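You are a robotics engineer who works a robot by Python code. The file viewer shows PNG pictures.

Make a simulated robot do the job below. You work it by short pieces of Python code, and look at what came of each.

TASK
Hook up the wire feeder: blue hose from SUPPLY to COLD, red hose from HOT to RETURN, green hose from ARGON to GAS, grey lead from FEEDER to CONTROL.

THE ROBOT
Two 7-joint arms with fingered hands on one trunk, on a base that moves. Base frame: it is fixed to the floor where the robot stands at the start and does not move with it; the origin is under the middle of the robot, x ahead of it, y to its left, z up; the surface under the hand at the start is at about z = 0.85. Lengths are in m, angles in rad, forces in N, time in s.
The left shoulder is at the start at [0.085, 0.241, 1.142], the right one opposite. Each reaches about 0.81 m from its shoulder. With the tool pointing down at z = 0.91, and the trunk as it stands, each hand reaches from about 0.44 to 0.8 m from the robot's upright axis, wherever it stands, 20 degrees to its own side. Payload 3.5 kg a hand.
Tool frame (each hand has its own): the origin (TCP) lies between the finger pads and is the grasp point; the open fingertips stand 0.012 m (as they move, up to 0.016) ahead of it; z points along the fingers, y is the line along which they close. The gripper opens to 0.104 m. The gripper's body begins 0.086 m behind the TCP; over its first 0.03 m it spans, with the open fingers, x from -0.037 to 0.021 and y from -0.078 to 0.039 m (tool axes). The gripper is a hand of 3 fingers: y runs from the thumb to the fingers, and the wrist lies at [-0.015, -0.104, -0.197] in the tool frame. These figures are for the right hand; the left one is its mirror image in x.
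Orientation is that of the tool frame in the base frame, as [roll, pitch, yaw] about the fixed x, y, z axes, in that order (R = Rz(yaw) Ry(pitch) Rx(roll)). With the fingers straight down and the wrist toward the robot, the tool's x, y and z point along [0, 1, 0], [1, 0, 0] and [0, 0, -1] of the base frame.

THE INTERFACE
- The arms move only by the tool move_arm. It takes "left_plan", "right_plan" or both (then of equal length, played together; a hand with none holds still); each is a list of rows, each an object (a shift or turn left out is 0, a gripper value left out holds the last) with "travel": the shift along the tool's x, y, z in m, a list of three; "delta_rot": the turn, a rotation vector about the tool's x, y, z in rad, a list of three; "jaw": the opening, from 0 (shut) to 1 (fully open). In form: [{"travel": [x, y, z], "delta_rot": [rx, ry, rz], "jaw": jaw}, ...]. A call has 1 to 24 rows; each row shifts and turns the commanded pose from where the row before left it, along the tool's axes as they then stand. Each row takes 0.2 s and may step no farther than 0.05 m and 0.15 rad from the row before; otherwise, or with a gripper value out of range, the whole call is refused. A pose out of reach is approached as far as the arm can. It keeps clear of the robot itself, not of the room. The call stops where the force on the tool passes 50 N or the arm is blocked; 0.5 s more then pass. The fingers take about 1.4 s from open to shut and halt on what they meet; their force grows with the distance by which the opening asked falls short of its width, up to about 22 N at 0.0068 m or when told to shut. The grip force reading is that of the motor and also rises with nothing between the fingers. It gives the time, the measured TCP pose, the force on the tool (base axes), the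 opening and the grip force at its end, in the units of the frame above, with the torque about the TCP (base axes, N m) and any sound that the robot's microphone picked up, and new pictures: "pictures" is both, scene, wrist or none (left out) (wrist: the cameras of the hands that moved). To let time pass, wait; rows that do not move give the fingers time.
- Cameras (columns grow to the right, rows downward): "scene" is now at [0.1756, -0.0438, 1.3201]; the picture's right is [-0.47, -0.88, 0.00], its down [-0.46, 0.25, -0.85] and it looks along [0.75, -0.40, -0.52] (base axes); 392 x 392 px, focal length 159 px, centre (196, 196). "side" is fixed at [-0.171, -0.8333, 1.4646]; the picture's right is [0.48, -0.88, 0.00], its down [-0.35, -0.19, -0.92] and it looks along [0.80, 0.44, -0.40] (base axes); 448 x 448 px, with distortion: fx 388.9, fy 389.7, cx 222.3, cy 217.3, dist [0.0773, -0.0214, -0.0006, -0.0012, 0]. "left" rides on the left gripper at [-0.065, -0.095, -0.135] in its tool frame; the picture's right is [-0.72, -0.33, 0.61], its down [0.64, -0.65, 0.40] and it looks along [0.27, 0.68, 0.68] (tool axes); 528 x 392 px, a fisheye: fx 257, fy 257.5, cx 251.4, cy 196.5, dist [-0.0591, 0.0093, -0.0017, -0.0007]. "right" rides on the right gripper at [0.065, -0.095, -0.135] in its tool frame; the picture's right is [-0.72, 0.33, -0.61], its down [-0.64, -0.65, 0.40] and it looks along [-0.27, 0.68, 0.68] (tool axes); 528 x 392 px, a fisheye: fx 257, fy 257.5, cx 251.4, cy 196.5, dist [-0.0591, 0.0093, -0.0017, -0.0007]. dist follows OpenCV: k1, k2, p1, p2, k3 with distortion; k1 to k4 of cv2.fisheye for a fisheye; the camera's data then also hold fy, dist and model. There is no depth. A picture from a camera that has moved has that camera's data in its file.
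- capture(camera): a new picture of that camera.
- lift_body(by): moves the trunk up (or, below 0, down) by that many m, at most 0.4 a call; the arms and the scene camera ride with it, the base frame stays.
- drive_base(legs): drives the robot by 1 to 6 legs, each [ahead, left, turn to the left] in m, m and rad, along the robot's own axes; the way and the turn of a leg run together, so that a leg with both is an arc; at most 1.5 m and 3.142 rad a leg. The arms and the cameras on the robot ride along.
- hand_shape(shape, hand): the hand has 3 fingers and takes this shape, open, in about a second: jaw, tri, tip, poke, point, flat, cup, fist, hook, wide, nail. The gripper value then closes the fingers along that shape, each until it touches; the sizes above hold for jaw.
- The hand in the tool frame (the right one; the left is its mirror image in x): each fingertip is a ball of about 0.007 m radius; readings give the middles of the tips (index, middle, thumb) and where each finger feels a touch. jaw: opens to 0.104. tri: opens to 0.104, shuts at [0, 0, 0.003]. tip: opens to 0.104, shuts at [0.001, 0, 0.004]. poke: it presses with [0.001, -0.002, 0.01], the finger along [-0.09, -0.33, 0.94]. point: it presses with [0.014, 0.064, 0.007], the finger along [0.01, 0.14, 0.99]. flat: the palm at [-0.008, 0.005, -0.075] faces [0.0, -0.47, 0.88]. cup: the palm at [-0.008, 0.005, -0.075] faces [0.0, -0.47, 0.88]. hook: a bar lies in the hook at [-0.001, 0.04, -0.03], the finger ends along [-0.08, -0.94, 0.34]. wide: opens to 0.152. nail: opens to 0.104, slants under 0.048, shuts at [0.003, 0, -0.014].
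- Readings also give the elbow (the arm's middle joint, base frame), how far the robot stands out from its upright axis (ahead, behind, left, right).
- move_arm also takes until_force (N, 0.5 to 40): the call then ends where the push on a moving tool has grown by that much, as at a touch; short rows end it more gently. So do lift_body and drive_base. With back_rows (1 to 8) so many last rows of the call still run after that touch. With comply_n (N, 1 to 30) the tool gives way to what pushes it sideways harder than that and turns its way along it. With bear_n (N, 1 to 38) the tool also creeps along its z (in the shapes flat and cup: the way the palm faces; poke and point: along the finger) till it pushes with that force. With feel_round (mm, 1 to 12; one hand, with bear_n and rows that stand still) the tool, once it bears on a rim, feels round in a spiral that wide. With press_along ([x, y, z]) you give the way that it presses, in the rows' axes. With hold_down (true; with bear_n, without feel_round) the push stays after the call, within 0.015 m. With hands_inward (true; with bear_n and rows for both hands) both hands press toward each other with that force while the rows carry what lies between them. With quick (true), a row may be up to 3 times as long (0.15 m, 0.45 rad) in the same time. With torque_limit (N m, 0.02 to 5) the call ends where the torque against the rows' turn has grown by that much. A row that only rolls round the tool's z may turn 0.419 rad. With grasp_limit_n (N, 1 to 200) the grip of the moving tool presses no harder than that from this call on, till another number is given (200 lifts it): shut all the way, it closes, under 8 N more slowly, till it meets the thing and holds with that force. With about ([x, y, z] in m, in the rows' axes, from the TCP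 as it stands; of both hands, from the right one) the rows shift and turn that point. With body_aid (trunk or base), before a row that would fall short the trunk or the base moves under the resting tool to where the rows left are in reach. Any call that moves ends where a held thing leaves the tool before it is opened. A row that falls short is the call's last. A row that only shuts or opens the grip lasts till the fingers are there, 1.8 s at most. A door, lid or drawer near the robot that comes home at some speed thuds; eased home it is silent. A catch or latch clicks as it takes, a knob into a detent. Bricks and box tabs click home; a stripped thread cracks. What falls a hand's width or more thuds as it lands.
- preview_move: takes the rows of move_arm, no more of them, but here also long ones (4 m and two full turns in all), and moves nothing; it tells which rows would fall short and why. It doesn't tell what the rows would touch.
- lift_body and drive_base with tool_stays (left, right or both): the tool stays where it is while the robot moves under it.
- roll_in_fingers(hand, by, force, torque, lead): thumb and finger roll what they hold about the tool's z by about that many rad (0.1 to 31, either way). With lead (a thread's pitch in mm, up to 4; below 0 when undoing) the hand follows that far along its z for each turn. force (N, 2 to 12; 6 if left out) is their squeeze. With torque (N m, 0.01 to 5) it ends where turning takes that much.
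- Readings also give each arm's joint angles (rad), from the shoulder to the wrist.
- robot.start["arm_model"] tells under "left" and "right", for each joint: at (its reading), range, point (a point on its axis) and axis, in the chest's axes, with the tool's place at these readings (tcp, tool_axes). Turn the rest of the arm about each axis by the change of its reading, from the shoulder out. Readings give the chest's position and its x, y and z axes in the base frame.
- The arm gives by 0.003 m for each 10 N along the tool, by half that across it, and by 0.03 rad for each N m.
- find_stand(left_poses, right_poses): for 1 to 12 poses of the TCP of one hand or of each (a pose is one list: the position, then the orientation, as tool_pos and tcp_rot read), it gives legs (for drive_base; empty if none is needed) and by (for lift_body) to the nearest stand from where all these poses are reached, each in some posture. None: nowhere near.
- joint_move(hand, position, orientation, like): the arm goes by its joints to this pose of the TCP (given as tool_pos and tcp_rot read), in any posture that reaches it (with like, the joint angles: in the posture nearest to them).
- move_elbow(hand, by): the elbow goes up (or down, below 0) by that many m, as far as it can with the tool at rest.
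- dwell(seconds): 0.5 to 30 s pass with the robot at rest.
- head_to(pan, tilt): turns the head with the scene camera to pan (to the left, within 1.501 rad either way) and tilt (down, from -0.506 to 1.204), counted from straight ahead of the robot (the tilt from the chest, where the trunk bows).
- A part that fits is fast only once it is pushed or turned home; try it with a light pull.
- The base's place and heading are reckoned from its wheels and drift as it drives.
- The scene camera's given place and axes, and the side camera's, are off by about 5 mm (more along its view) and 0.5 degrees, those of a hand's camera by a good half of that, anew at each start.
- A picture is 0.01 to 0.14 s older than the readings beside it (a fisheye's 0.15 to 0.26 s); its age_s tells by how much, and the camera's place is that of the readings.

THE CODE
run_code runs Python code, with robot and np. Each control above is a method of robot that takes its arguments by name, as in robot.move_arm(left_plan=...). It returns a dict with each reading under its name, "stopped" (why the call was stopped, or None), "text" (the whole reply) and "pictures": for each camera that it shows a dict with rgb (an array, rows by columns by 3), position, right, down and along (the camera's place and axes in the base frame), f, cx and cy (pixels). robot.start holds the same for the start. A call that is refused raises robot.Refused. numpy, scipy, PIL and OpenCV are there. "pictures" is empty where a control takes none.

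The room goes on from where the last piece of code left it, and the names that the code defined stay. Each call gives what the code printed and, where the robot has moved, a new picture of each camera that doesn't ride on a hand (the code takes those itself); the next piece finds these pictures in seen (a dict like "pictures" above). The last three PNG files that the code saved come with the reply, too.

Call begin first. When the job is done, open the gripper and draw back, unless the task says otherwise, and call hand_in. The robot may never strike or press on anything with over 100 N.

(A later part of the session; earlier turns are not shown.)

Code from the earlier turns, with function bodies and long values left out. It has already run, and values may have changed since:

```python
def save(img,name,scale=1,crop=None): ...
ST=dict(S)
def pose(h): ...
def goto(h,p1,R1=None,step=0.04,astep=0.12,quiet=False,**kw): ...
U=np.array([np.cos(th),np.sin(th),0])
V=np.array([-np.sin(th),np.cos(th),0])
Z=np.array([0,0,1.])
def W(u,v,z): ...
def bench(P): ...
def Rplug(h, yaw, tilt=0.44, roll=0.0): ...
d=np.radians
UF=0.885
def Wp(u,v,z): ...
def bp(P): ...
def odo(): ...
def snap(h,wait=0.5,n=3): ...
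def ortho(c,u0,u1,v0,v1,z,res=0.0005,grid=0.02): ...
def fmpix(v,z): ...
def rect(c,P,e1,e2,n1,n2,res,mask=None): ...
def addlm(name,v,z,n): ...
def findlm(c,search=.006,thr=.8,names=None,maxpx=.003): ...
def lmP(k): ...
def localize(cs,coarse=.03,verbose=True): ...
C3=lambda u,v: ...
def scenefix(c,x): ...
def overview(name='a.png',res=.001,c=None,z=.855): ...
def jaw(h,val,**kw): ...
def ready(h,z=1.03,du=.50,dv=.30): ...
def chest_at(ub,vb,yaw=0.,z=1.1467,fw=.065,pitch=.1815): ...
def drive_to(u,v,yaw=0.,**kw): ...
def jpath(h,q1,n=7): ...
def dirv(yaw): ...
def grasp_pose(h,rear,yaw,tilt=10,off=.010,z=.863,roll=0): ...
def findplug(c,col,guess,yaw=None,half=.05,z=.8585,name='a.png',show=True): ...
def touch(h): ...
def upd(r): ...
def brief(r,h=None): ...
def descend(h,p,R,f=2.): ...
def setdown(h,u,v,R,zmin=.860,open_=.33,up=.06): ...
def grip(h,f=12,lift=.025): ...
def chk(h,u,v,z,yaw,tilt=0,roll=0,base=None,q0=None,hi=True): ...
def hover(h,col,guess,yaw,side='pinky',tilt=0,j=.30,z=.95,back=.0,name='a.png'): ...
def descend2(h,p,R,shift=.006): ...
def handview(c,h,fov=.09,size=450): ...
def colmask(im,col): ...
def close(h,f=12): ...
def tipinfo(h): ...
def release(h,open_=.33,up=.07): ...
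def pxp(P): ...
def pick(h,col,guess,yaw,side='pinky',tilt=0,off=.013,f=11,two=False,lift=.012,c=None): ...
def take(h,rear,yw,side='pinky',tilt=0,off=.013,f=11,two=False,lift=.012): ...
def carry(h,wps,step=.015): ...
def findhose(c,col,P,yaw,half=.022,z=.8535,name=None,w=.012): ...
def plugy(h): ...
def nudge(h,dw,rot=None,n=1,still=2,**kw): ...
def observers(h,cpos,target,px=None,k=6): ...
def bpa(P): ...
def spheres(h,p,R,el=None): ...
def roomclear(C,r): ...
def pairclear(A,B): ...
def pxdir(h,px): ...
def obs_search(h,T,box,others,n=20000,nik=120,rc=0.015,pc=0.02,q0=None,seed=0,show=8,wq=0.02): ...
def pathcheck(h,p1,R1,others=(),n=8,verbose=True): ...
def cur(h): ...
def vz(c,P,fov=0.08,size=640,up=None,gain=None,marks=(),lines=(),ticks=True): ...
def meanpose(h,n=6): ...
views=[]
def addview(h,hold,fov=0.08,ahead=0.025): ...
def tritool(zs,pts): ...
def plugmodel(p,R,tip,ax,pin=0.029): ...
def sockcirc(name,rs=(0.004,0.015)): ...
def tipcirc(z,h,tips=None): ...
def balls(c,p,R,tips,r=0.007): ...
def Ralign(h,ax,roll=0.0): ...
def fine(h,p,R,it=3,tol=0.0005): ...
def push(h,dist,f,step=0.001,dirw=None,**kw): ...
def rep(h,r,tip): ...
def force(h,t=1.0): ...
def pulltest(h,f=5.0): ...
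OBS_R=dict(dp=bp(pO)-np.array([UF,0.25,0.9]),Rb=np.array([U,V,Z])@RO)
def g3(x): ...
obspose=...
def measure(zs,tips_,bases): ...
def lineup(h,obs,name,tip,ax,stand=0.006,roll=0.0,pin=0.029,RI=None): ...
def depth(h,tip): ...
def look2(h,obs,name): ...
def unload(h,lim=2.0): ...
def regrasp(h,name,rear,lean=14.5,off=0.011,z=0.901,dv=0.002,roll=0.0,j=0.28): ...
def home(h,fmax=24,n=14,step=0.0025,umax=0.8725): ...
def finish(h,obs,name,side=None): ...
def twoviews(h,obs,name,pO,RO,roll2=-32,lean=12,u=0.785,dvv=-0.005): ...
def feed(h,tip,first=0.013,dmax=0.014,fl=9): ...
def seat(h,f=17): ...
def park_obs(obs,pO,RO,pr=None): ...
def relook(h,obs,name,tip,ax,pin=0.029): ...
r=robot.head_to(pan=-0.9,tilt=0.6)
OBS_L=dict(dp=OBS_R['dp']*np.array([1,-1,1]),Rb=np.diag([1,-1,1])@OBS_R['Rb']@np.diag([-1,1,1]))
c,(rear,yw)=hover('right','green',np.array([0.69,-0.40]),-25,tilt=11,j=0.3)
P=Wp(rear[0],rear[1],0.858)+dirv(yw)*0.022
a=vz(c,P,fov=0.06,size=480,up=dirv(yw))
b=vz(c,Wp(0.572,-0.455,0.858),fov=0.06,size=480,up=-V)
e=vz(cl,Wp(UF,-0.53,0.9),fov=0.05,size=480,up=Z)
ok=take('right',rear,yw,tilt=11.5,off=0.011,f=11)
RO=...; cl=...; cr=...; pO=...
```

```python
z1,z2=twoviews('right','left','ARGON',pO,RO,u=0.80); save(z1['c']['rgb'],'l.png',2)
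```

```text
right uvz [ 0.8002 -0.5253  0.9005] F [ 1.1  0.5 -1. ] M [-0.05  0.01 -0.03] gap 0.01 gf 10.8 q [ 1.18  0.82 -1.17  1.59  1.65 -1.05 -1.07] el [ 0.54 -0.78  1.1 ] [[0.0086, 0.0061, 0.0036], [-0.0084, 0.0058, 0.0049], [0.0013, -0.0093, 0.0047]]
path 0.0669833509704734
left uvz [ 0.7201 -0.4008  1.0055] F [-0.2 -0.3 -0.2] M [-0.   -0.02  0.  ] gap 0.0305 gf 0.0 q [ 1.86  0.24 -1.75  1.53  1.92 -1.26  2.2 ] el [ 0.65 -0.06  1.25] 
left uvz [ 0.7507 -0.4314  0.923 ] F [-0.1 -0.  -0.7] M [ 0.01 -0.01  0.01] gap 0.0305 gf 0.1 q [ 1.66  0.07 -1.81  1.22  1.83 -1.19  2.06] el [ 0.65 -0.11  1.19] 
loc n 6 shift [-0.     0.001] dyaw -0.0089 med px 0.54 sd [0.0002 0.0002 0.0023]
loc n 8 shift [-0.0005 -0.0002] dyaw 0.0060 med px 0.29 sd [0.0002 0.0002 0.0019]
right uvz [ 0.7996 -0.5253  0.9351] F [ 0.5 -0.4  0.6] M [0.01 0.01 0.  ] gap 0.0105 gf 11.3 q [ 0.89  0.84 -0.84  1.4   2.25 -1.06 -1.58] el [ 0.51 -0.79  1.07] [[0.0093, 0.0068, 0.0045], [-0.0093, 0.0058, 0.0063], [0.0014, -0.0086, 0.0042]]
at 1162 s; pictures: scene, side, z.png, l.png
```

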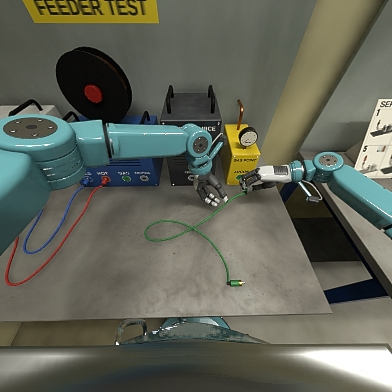

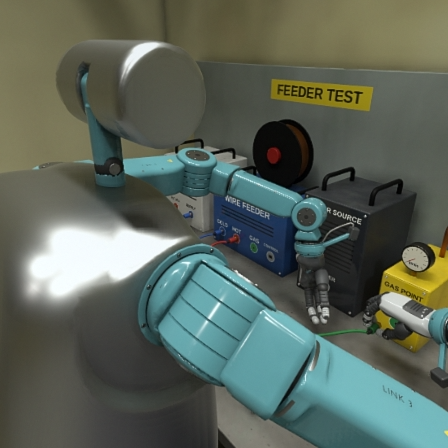

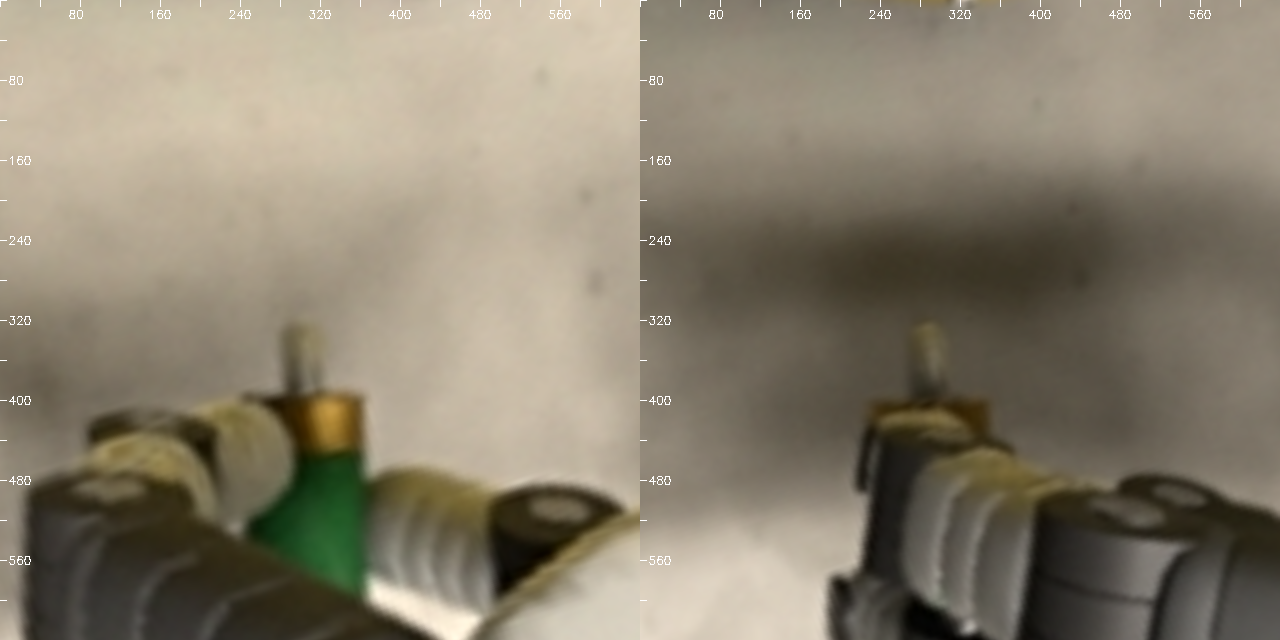

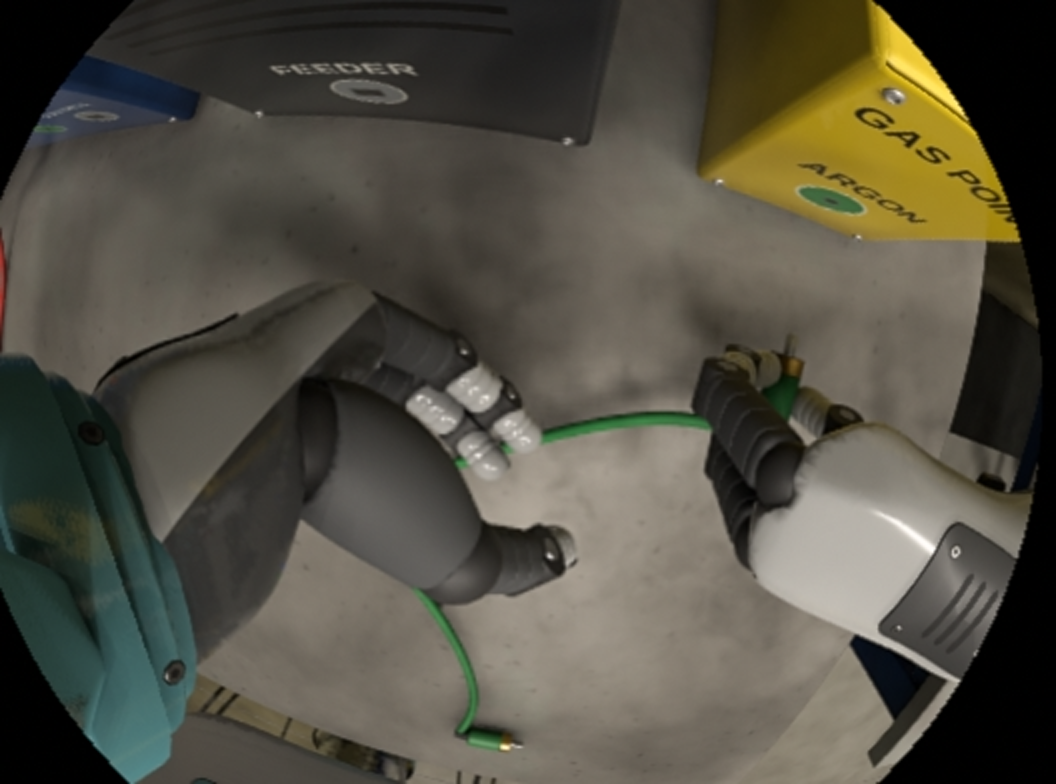

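```python
tip,ax0=measure([z1,z2],[(302,320),(289,321)],[(304,394),(289,402)])
ax=(z1['tp'][1].T@U+z2['tp'][1].T@U)/2; ax/=np.linalg.norm(ax); print(ax)
S_,RI,a=lineup('right','left','ARGON',tip,ax,stand=0.016,roll=d(10),pin=0.0095)
z=views[-1]
save(vz(z['own'],S_,fov=0.05,size=480,up=Z,lines=sockcirc('ARGON'))['im'],'y.png')
```

```text
tip [-0.0241  0.0004  0.012 ] [np.float64(0.07), np.float64(0.07)] base [-0.0145  0.      0.0101] [np.float64(0.48), np.float64(0.48)] len 0.0098 yaw/pitch [ 2.1 11.1]
[-0.9775  0.0002  0.2107]
right uvz [ 0.8431 -0.5317  0.9074] F [0.4 0.8 0.2] M [0.02 0.04 0.  ] gap 0.0106 gf 11.3 q [ 1.15  0.73 -1.07  1.29  1.88 -1.09 -1.37] el [ 0.55 -0.76  1.1 ] [[0.0093, 0.006, 0.0037], [-0.0072, 0.0047, 0.0053], [0.0007, -0.009, 0.004]]
tip now [ 0.8698 -0.5304  0.9003] [ 1.     0.003 -0.001]
at 1165 s; pictures: scene, side, z.png, y.png
```

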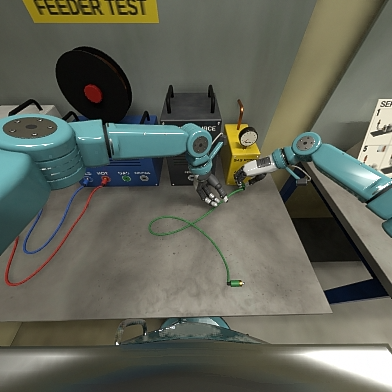

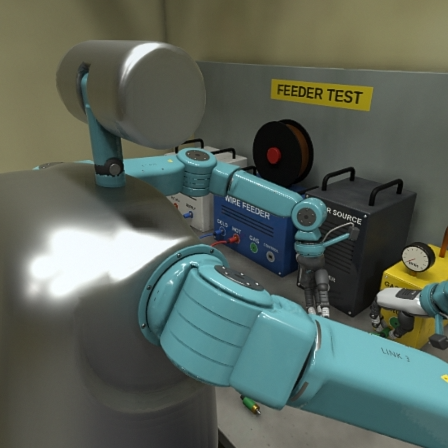

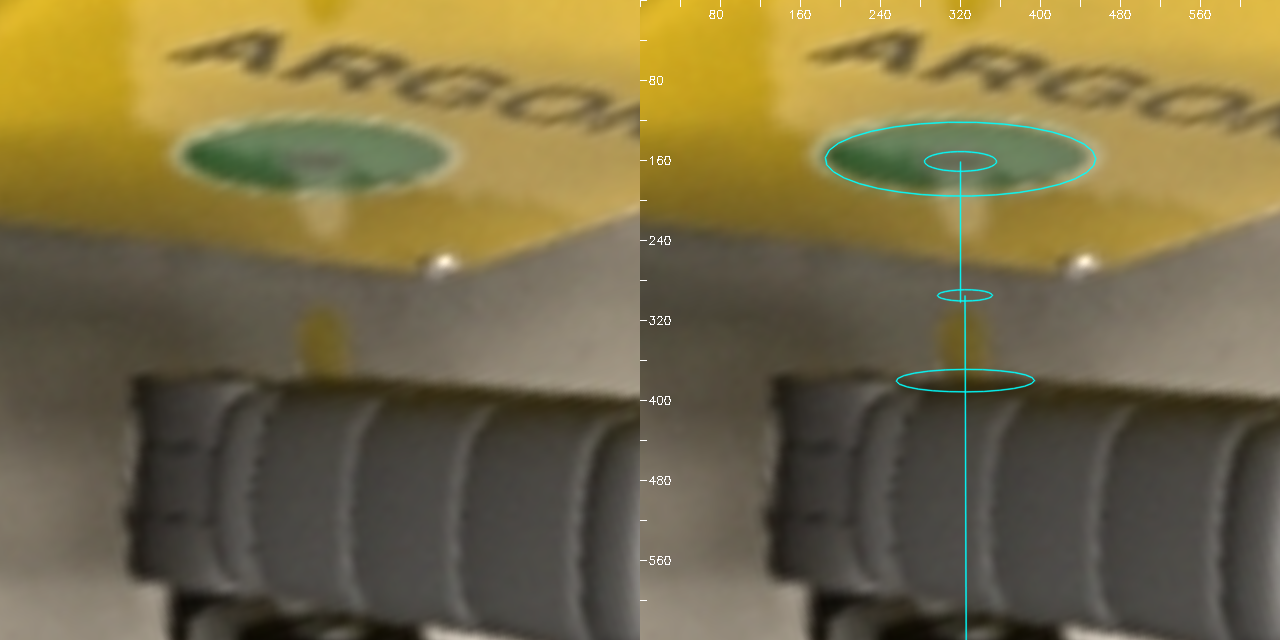

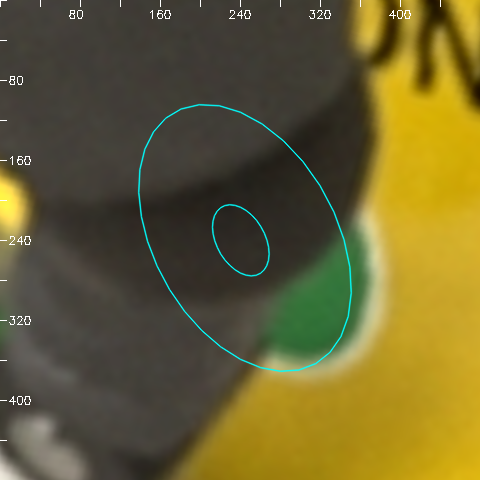

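```python
r=push('right',0.011,3,dirw=U+V*0.0008/0.011); rep('right',r,tip)
a=relook('right','left','ARGON',tip,ax,pin=0.0095)
```

```text
tip [ 0.8817 -0.5297  0.9006] F [-0.5  0.4 -0.5] M [0.01 0.02 0.04] gap 0.0106 gf 10.7 [[0.0089, 0.0063, 0.0047], [-0.0072, 0.0055, 0.0051], [0.0019, -0.009, 0.0038]] | stop: None | heard: None
tip now [ 0.8823 -0.5301  0.9002] [ 1.     0.003 -0.001]
at 1169 s; pictures: scene, side, z.png
```

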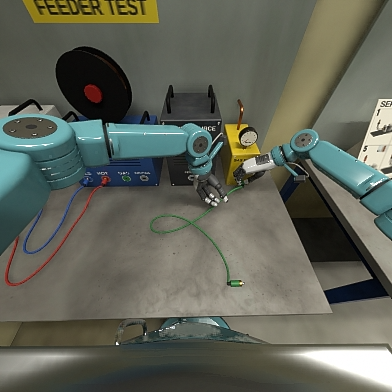

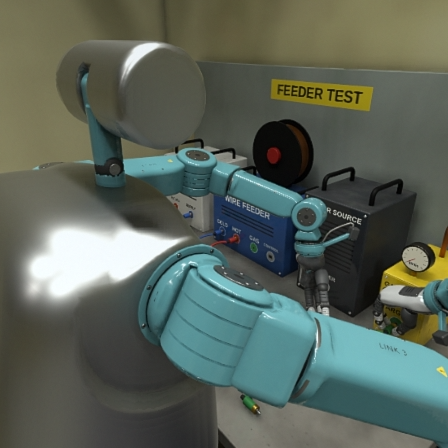

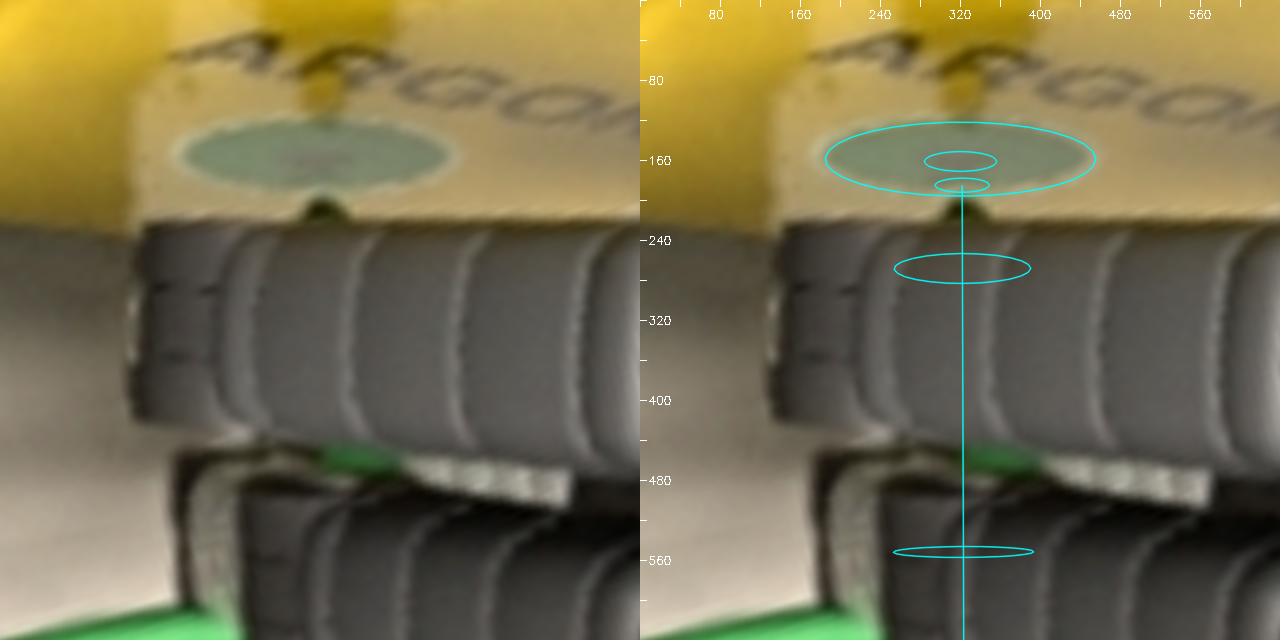

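```python
r=push('right',0.005,3,dirw=U+V*0.0008/0.005); rep('right',r,tip)
for k in range(8):
    F=bench(np.array(ST['right_contact_force']))
    if r['stopped'] or r.get('heard') or F[0]<-6: break
    r=push('right',0.0016,max(2,7+F[0]),step=0.0008); rep('right',r,tip)
look2('right','left','ARGON');
```

```text
tip [ 0.8873 -0.527   0.9018] F [-0.6 -0.1  0.1] M [ 0.01  0.01 -0.01] gap 0.0 gf 1.5 None | stop: stopped in row 7 (right hand): the held thing left the tool; the commanded pose is now the measured one | heard: None
at 1172 s; pictures: scene, side, z.png
```

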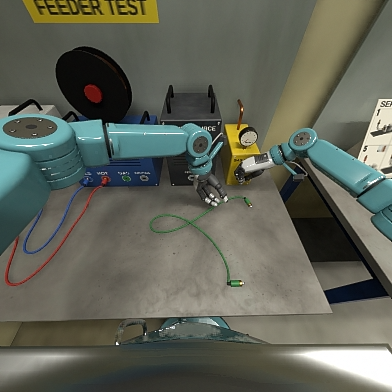

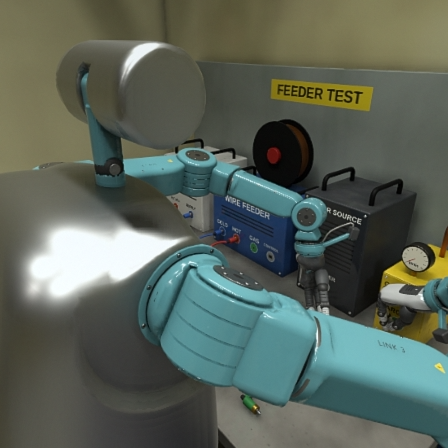

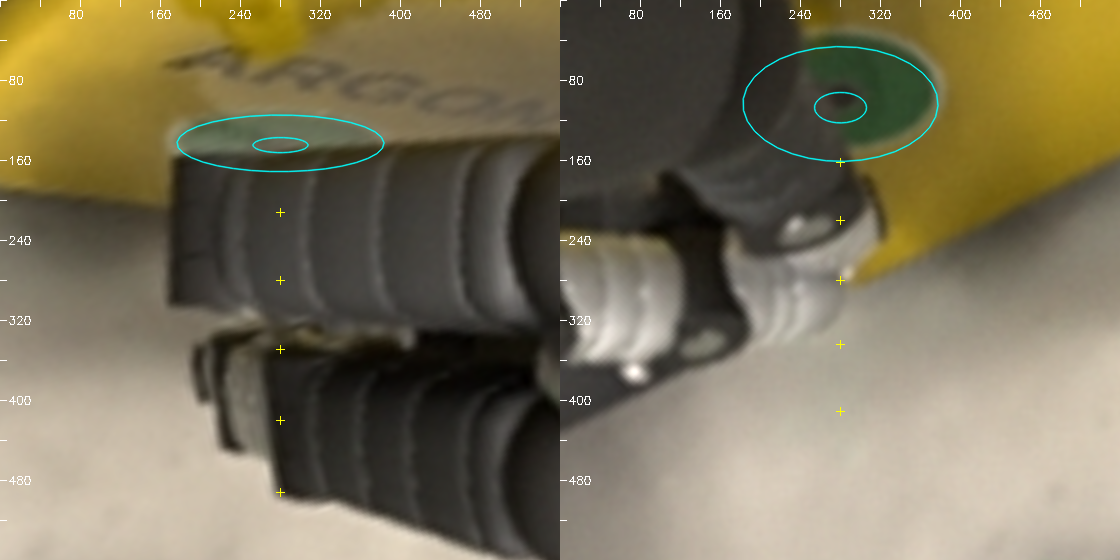

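```python
p,R=pose('right')
goto('right',p+W(-0.03,0,0.02),R,step=0.01,quiet=True)
jaw('right',0.3,grasp_limit_n=11)
goto('right',Wp(0.78,-0.55,0.95),Rplug('right',0,d(5),0))
cl=snap('left'); cr=snap('right')
save(np.hstack([ortho(cl,0.68,0.9,-0.66,-0.40,0.857,res=0.0005),ortho(cr,0.68,0.9,-0.66,-0.40,0.857,res=0.0005)]),'a.png'); overview('b.png');
```

```text
right uvz [ 0.7771 -0.5507  0.9503] F [ 0.1  0.7 -0.7] M [ 0.   -0.01 -0.04] gap 0.0308 gf 0.0 q [ 1.24  0.88 -1.11  1.63  1.77 -1.23 -1.01] el [ 0.53 -0.8   1.13]
at 1176 s; pictures: scene, side, a.png, b.png
```

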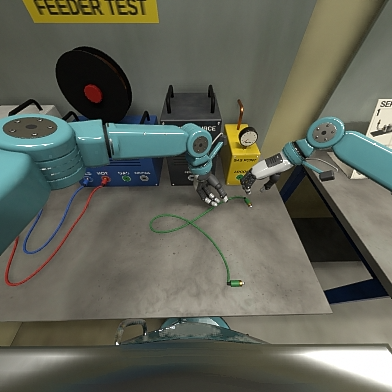

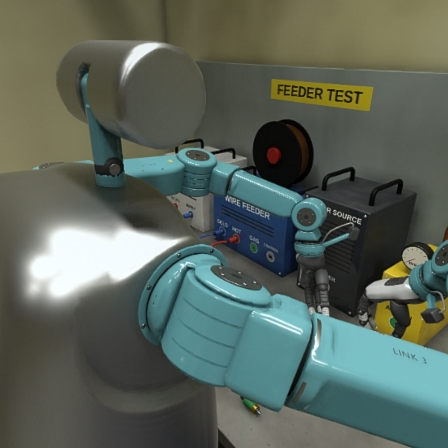

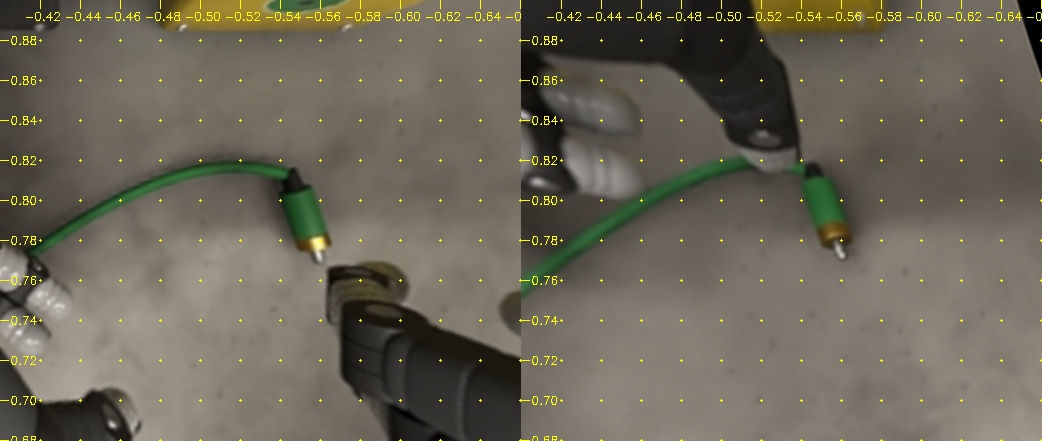

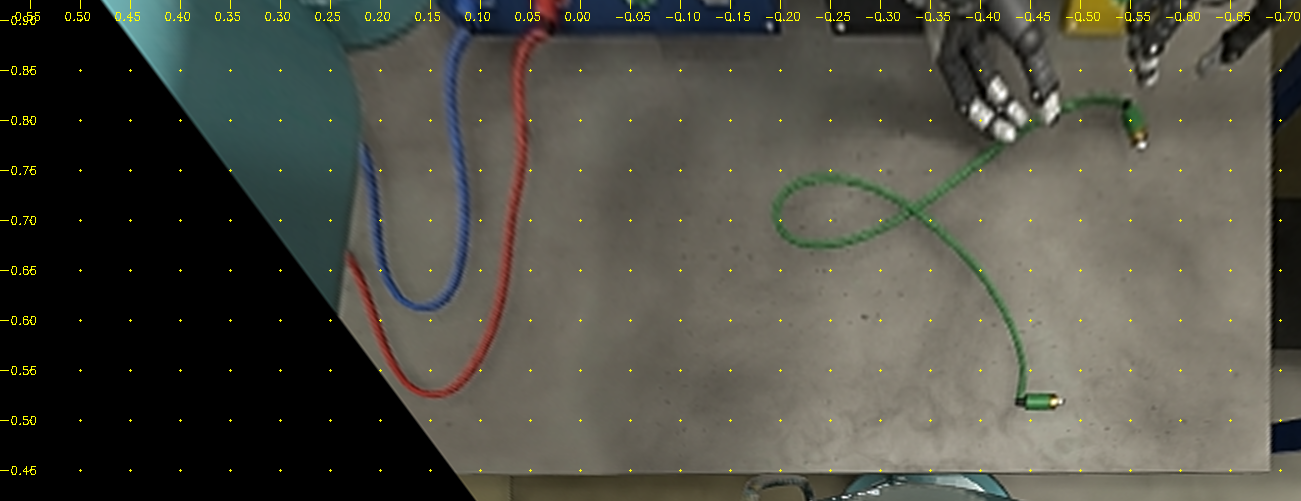

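```python
for base in [(0.28,-0.336),(0.22,-0.42),(0.22,-0.5)]:
    print(base)
    chk('left',0.805,-0.47,0.863,95,0,0,base=base)
    chk('left',0.72,-0.46,0.875,90,-20,0,base=base)
    chk('left',0.72,-0.36,0.875,90,-20,0,base=base)
    chk('right',0.74,-0.53,0.866,0,0,0,base=base)
for tl in (0,-15,-25):
  for dvv in (0.06,0.075,0.09):
    A=spheres('left',Wp(0.72,-0.53+dvv,0.88),Rplug('left',d(90),d(tl),0)); B=spheres('right',Wp(0.742,-0.53,0.866),Rplug('right',0,0,0))
    print(tl,dvv,round(pairclear(A,B),3))
```

```text
(0.28, -0.336)
left (0.805, -0.47, 0.863, 95) base (0.28, -0.336) q [ 1.08 -0.38 -1.54  0.66  0.39 -1.13  1.42] err 0.003 0.006 marg 0.02 el [ 0.56 -0.23  1.15]
left (0.72, -0.46, 0.875, 90) base (0.28, -0.336) q [ 0.47 -0.1  -0.96  1.49 -0.12 -1.19  1.15] err 0.000 0.000 marg 0.30 el [ 0.46 -0.15  1.02]
left (0.72, -0.36, 0.875, 90) base (0.28, -0.336) q [ 0.34  0.13 -0.8   1.77 -0.   -1.2   0.98] err 0.000 0.000 marg 0.53 el [ 0.43 -0.08  1.  ]
right (0.74, -0.53, 0.866, 0) base (0.28, -0.336) q [ 0.67  0.59 -0.7   1.37  1.4  -1.31 -1.23] err 0.000 0.000 marg 0.69 el [ 0.49 -0.73  1.09]
(0.22, -0.42)
left (0.805, -0.47, 0.863, 95) base (0.22, -0.42) q [ 0.97 -0.24 -1.07  0.7   0.1  -1.08  1.1 ] err 0.000 0.000 marg 0.16 el [ 0.5  -0.28  1.12]
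left (0.72, -0.46, 0.875, 90) base (0.22, -0.42) q [ 0.51  0.05 -0.79  1.5   0.07 -1.11  0.96] err 0.000 0.000 marg 0.45 el [ 0.42 -0.19  1.02]
left (0.72, -0.36, 0.875, 90) base (0.22, -0.42) q [ 0.42  0.27 -0.64  1.68  0.25 -1.1   0.8 ] err 0.000 0.000 marg 0.67 el [ 0.39 -0.12  1.02]
right (0.74, -0.53, 0.866, 0) base (0.22, -0.42) q [ 0.87  0.29 -0.76  1.    1.3  -1.29 -1.26] err 0.000 0.000 marg 0.69 el [ 0.49 -0.73  1.1 ]
(0.22, -0.5)
left (0.805, -0.47, 0.863, 95) base (0.22, -0.5) q [ 0.84  0.01 -0.95  1.06  0.09 -1.17  0.98] err 0.000 0.000 marg 0.41 el [ 0.49 -0.28  1.08]
left (0.72, -0.46, 0.875, 90) base (0.22, -0.5) q [ 0.43  0.22 -0.67  1.66  0.21 -1.1   0.83] err 0.000 0.000 marg 0.62 el [ 0.4  -0.21  1.02]
left (0.72, -0.36, 0.875, 90) base (0.22, -0.5) q [ 0.36  0.44 -0.52  1.74  0.43 -1.04  0.69] err 0.000 0.000 marg 0.78 el [ 0.37 -0.15  1.03]
right (0.74, -0.53, 0.866, 0) base (0.22, -0.5) q [ 0.91  0.12 -0.82  0.91  1.24 -1.22 -1.17] err 0.000 0.000 marg 0.52 el [ 0.51 -0.76  1.1 ]
0 0.06 -0.038
0 0.075 -0.023
0 0.09 -0.009
-15 0.06 -0.019
-15 0.075 -0.006
-15 0.09 0.008
-25 0.06 -0.014
-25 0.075 -0.0
-25 0.09 0.014
at 1176 s; pictures: none, as the robot has not moved
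```

```python
b=(0.275,-0.45)
chk('right',0.865,-0.53,0.9,0,12,10,base=b); chk('left',0.802,-0.466,0.863,100,0,0,base=b); chk('left',0.72,-0.43,0.89,90,-25,0,base=b); chk('right',0.75,-0.53,0.866,0,0,10,base=b)
goto('left',pO+W(-0.04,0.03,0.09),RO,quiet=True)
pl=Wp(0.75,-0.30,1.0); Rl=Rplug('left',d(100),0,0)
w=pathcheck('left',pl,Rl,[cur('right')],n=4); assert w>0.03
goto('left',pl,Rl)
goto('right',Wp(0.76,-0.55,1.02),Rplug('right',0,d(5),0))
drive_to(0.272,-0.45)
cl=snap('left'); cr=snap('right'); localize([cl,cr]); print(odo())
pl=Wp(0.802,-0.466,0.94); Rl=Rplug('left',d(103),0,0)
w=pathcheck('left',pl,Rl,[cur('right')],n=3); assert w>0.01
goto('left',pl,Rl,step=0.02); jaw('left',0.22)
cl=snap('left'); save(cl['rgb'],'l.png',2); print(findhose(cl,'green',np.array([0.802,-0.466]),-67,name='h.png'))
```

```text
right (0.865, -0.53, 0.9, 0) base (0.275, -0.45) q [ 0.95  0.18 -0.62  0.78  1.36 -1.17 -1.54] err 0.000 0.000 marg 0.58 el [ 0.57 -0.73  1.11]
left (0.802, -0.466, 0.863, 100) base (0.275, -0.45) q [ 0.76 -0.04 -1.04  1.22 -0.03 -1.37  1.19] err 0.000 0.000 marg 0.36 el [ 0.53 -0.25  1.07]
left (0.72, -0.43, 0.89, 90) base (0.275, -0.45) q [ 0.27  0.23 -0.65  1.88  0.16 -1.14  0.88] err 0.000 0.000 marg 0.63 el [ 0.41 -0.16  1.  ]
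right (0.75, -0.53, 0.866, 0) base (0.275, -0.45) q [ 0.7   0.36 -0.71  1.23  1.4  -1.22 -1.24] err 0.000 0.000 marg 0.76 el [ 0.51 -0.78  1.07]
0.25 [ 0.72  -0.375  1.011] e 0.000 m 0.65 rc 0.081 pc 0.104 [ 1.93  0.25 -1.79  1.64  1.77 -1.3   2.14] [ 0.64 -0.06  1.27]
0.50 [ 0.73  -0.35   1.008] e 0.000 m 0.65 rc 0.074 pc 0.124 [ 2.    0.25 -1.86  1.74  1.6  -1.31  2.07] [ 0.64 -0.06  1.29]
0.75 [ 0.74  -0.325  1.004] e 0.000 m 0.63 rc 0.073 pc 0.132 [ 2.06  0.25 -1.94  1.87  1.41 -1.31  2.04] [ 0.63 -0.05  1.31]
1.00 [ 0.75 -0.3   1.  ] e 0.000 m 0.50 rc 0.068 pc 0.142 [ 2.11  0.26 -2.03  2.01  1.17 -1.32  2.02] [ 0.63 -0.05  1.32]
left uvz [ 0.751  -0.3001  1.0008] F [ 0.1 -0.6 -0.3] M [ 0.   -0.01 -0.01] gap 0.0305 gf 0.2 q [ 2.12  0.25 -2.04  2.    1.18 -1.31  2.02] el [ 0.63 -0.05  1.32] 
right uvz [ 0.7598 -0.5472  1.0223] F [0.  0.8 0. ] M [ 0.01 -0.02  0.01] gap 0.0308 gf 0.1 q [ 1.36  0.92 -1.06  1.73  1.83 -1.34 -0.87] el [ 0.53 -0.81  1.15] 
left uvz [ 0.7429 -0.409   1.0005] F [ 0.4 -0.6 -0.2] M [ 0.01 -0.02 -0.01] gap 0.0305 gf 0.0 q [ 2.12  0.25 -2.04  2.01  1.18 -1.31  2.02] el [ 0.62 -0.16  1.32] 
right uvz [ 0.7516 -0.655   1.0212] F [-0.8 -0.7  0.6] M [ 0.   -0.01  0.01] gap 0.0308 gf 0.1 q [ 1.36  0.92 -1.06  1.73  1.83 -1.34 -0.87] el [ 0.53 -0.92  1.15] 
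base [ 0.2693 -0.4486 -0.0119]
loc n 6 shift [0.0005 0.0012] dyaw -0.0067 med px 0.33 sd [0.0004 0.0002 0.0042]
loc n 7 shift [-0.0003 -0.0001] dyaw 0.0078 med px 0.18 sd [0.0003 0.0002 0.0047]
[ 0.2694 -0.4494 -0.0129]
0.33 [ 0.763 -0.428  0.98 ] e 0.000 m 0.51 rc 0.055 pc 0.073 [ 2.06  0.17 -2.05  1.88  1.16 -1.29  2.01] [ 0.63 -0.18  1.3 ]
0.67 [ 0.782 -0.447  0.96 ] e 0.000 m 0.50 rc 0.036 pc 0.045 [ 1.99  0.1  -2.07  1.73  1.15 -1.27  1.99] [ 0.63 -0.21  1.28]
1.00 [ 0.802 -0.466  0.94 ] e 0.000 m 0.42 rc 0.022 pc 0.015 [ 1.93  0.02 -2.08  1.58  1.14 -1.24  1.95] [ 0.64 -0.23  1.26]
left uvz [ 0.8014 -0.4656  0.9404] F [-0.  -1.   1.5] M [0.01 0.   0.02] gap 0.0305 gf 0.2 q [ 1.88  0.04 -2.03  1.58  1.1  -1.29  1.93] el [ 0.64 -0.23  1.25] 
hose at [ 0.8042 -0.4651] yaw -63.0 width 0.0078 curv -4.9 cover 1.00
(array([ 0.8042, -0.4651]), np.float64(-63.00962774236153))
at 1186 s; pictures: scene, side, l.png, h.png
```

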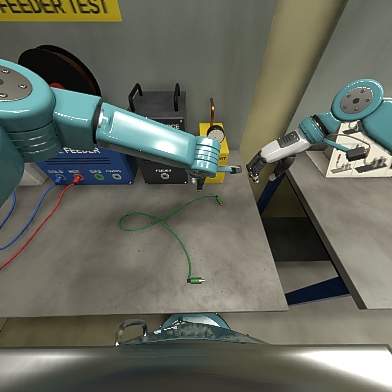

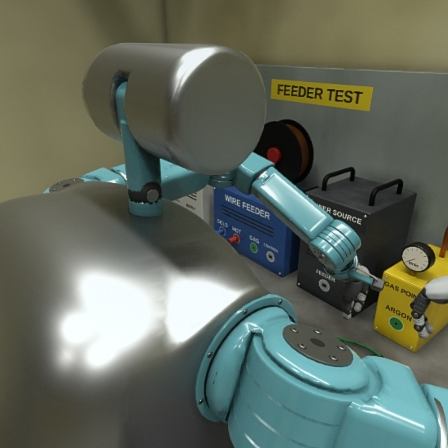

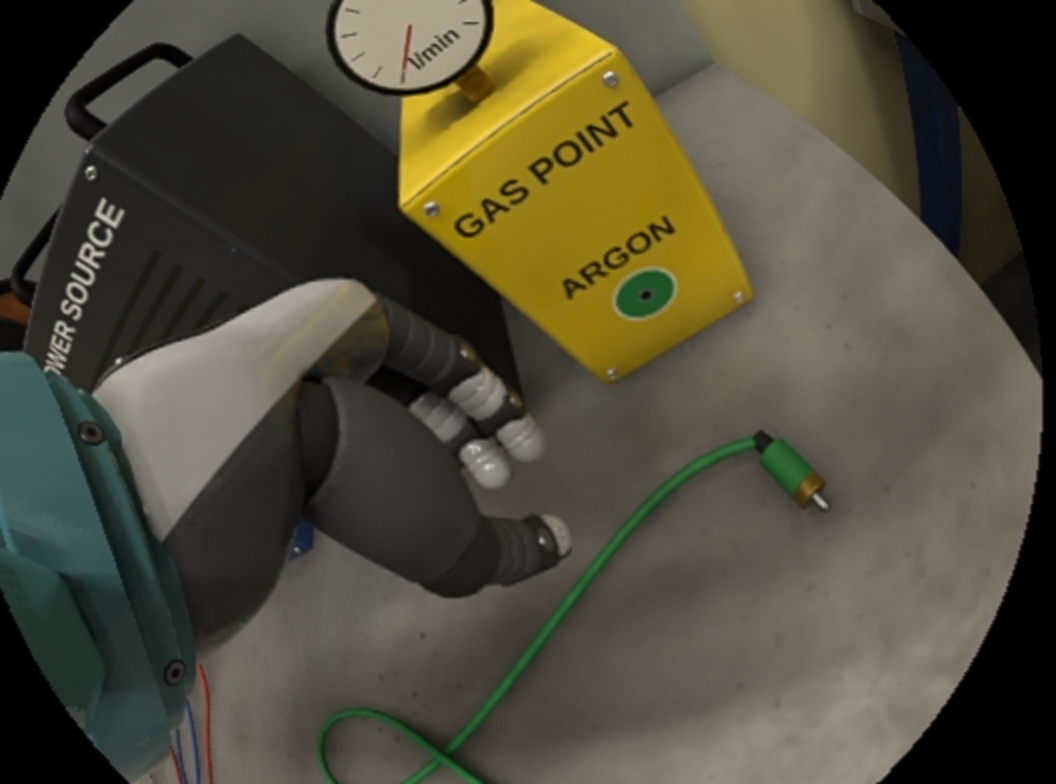

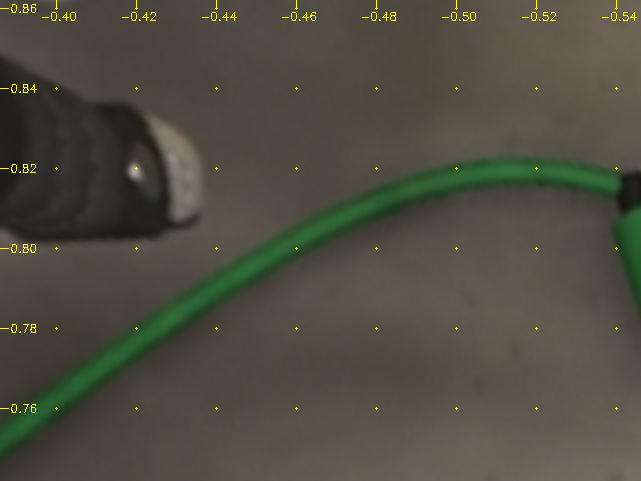

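```python
Rl=Rplug('left',d(112),0,0)
goto('right',Wp(0.72,-0.68,1.02),Rplug('right',0,d(5),0))
descend('left',Wp(0.8042,-0.4651,0.8625),Rl)
close('left',8); tipinfo('left')
p,R=pose('left'); goto('left',p+Z*0.012,R,step=0.003)
goto('left',Wp(0.785,-0.45,0.905),Rplug('left',d(108),d(-10),0),step=0.008,astep=0.04)
cl=snap('left'); cr=snap('right'); save(cl['rgb'],'l.png',2); save(cr['rgb'],'r.png',2)
```

```text
right uvz [ 0.7193 -0.6797  1.0187] F [-0.4 -0.8  0.3] M [0.01 0.01 0.02] gap 0.0308 gf 0.1 q [ 1.3   1.06 -1.03  1.86  1.87 -1.32 -0.88] el [ 0.49 -0.94  1.16] 
left uvz [ 0.8035 -0.4662  0.8633] F [0.  0.4 0.1] M [0.01 0.03 0.01] gap 0.024 gf 0.0 q [ 1.64 -0.03 -2.01  1.39  0.96 -1.36  2.03] el [ 0.64 -0.25  1.18] 
STOPPED stopped in row 11 (left hand): the force on the tool changed by as much as was asked; the commanded pose now l
left uvz [ 0.8046 -0.4661  0.8628] F [-0.  -0.4  2.1] M [-0.02  0.03  0.02] gap 0.0 gf 7.6 q [ 1.64 -0.03 -2.01  1.39  0.96 -1.36  2.03] el [ 0.64 -0.25  1.18] [None, None, [-0.004, -0.0162, 0.013]]
  tips [[-0.0093, 0.002, 0.0036], [0.0088, 0.0032, 0.0052], [-0.0005, -0.0116, 0.0037]]
left uvz [ 0.8043 -0.4657  0.8746] F [ 0.3 -0.5 -0.2] M [-0.    0.01  0.02] gap 0.0 gf 8.3 q [ 1.66 -0.02 -2.    1.41  0.97 -1.38  2.02] el [ 0.64 -0.24  1.19] 
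left uvz [ 0.7824 -0.4476  0.9041] F [-0.4  0.1 -0.4] M [-0.03 -0.01  0.02] gap 0.0 gf 8.0 q [ 1.74  0.2  -1.99  1.76  0.84 -1.31  2.19] el [ 0.64 -0.18  1.21]
at 1198 s; pictures: scene, side, l.png, r.png
```

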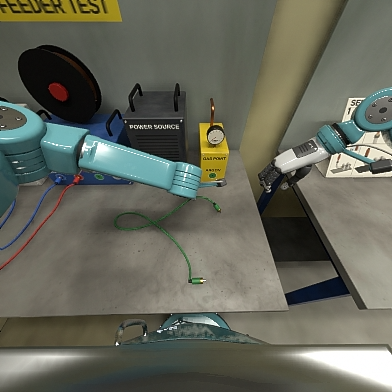

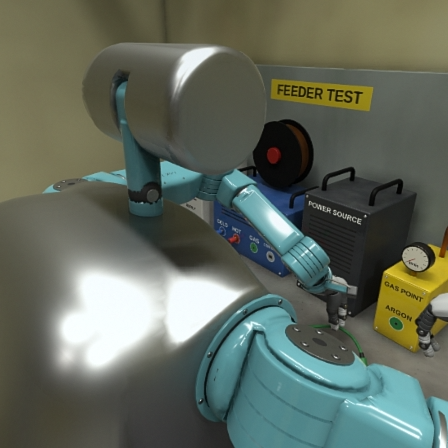

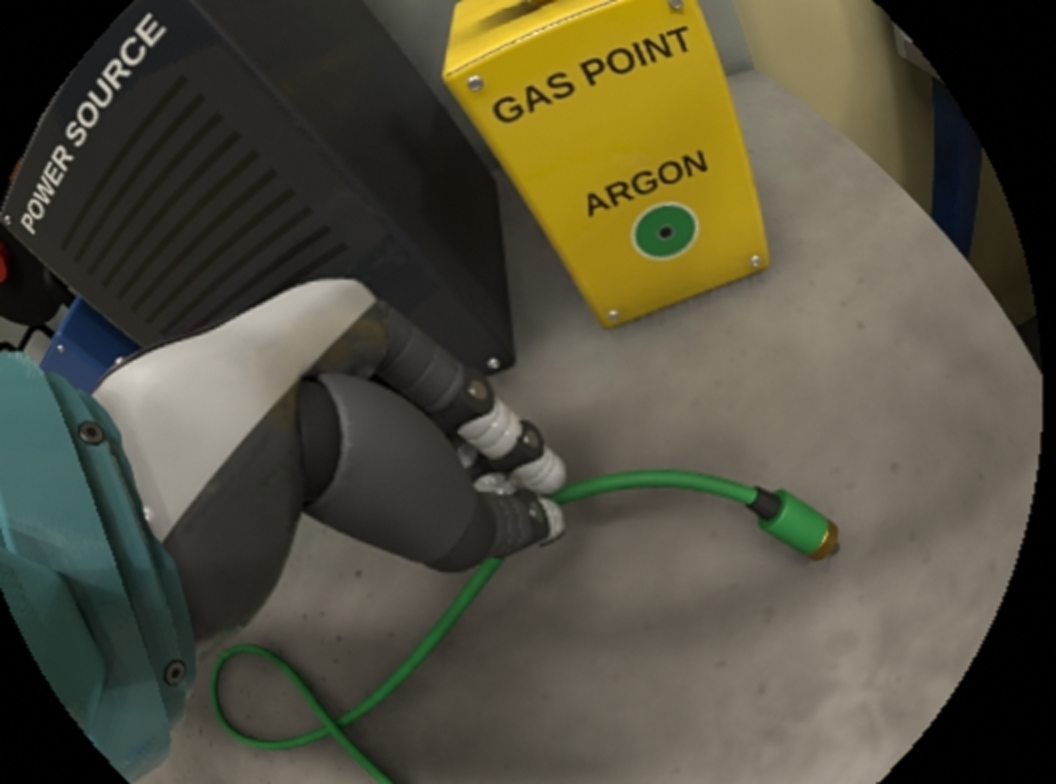

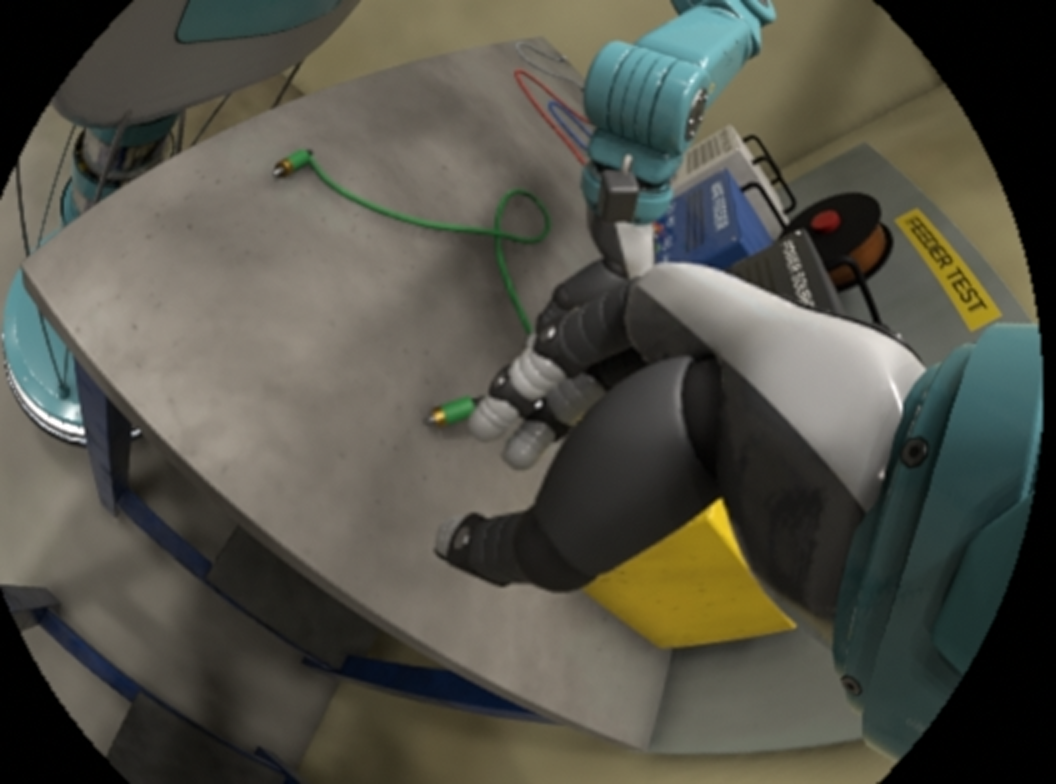

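```python
goto('left',Wp(0.765,-0.445,0.935),Rplug('left',d(105),d(-20),0),step=0.005,astep=0.03)
goto('right',Wp(0.76,-0.70,0.97),Rplug('right',0,d(5),d(10)))
cl=snap('left',wait=1.0); cr=snap('right')
P=Wp(0.75,-0.52,0.885)
za=vz(cl,P,fov=0.14,size=560,up=Z); zb=vz(cr,P,fov=0.14,size=560,up=Z)
save(np.hstack([za['im'],zb['im']]),'z.png')
```

```text
left uvz [ 0.7684 -0.4463  0.9358] F [ 0.4 -0.6  0.5] M [-0.01 -0.01  0.02] gap 0.0 gf 8.0 q [ 1.76  0.36 -1.95  1.97  0.72 -1.23  2.28] el [ 0.63 -0.13  1.22] 
right uvz [ 0.7581 -0.6998  0.972 ] F [ 0.3 -0.1  0.2] M [0.01 0.03 0.  ] gap 0.0313 gf 0.1 q [ 1.15  1.01 -0.99  1.58  2.01 -1.25 -1.22] el [ 0.49 -0.94  1.12]
at 1202 s; pictures: scene, side, z.png
```

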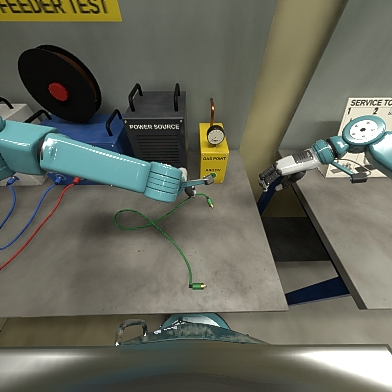

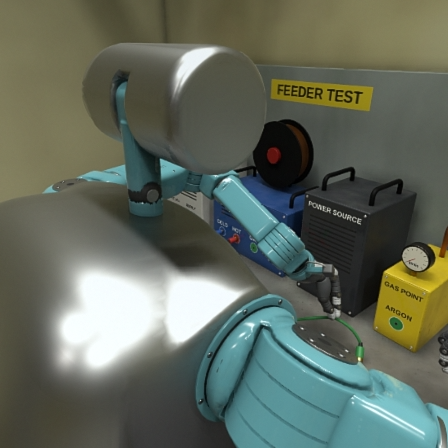

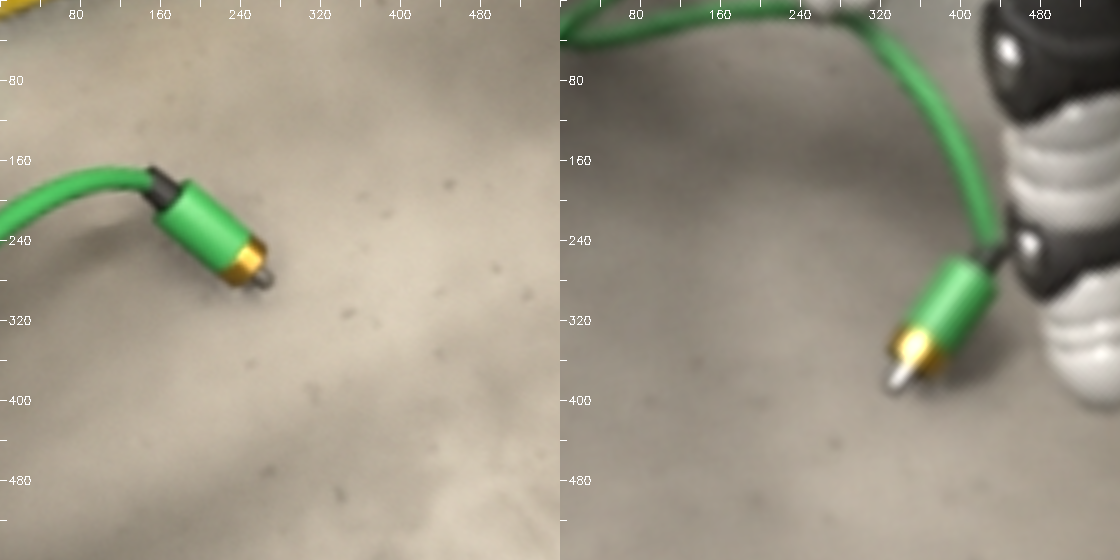

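```python
def tri2(zs,pts):
    A=np.zeros((3,3));b=np.zeros(3);L=[]
    for z,(x,y) in zip(zs,pts):
        o,r_=z['toray'](x,y); M=np.eye(3)-np.outer(r_,r_); A+=M;b+=M@o; L.append((o,M))
    X=np.linalg.solve(A,b); return X,round(1000*np.linalg.norm(L[0][1]@(X-L[0][0])),1)
def plug3(zs,js,ts):
    J,e1=tri2(zs,js); T_,e2=tri2(zs,ts); a=bench(T_-J); L=np.linalg.norm(a)
    print('joint',bp(J).round(4),e1,'tip',bp(T_).round(4),e2,'len %.4f yaw %.0f pitch %.0f'%(L,np.degrees(np.arctan2(a[1],a[0])),np.degrees(np.arcsin(-a[2]/L)))); return J,T_
plug3([za,zb],[(152,176),(440,240)],[(272,284),(328,392)])
def two(P,fov=0.14):
    global za,zb,cl,cr
    cl=snap('left',wait=1.0); cr=snap('right'); P=Wp(*P)
    za=vz(cl,P,fov=fov,size=560,up=Z); zb=vz(cr,P,fov=fov,size=560,up=Z); save(np.hstack([za['im'],zb['im']]),'z.png')
goto('left',Wp(0.745,-0.46,0.968),Rplug('left',d(105),d(-25),0),step=0.004,astep=0.03)
two((0.755,-0.515,0.885))
```

```text
joint [ 0.7956 -0.5049  0.8811] 1.3 tip [ 0.7621 -0.5239  0.851 ] 0.0 len 0.0490 yaw -151 pitch 38
left uvz [ 0.7439 -0.4624  0.9692] F [-0.6  0.5 -0.2] M [ 0.02 -0.01 -0.02] gap 0.0 gf 7.6 q [ 1.79  0.36 -1.9   2.09  0.71 -1.3   2.38] el [ 0.63 -0.13  1.23]
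at 1207 s; pictures: scene, side, z.png
```

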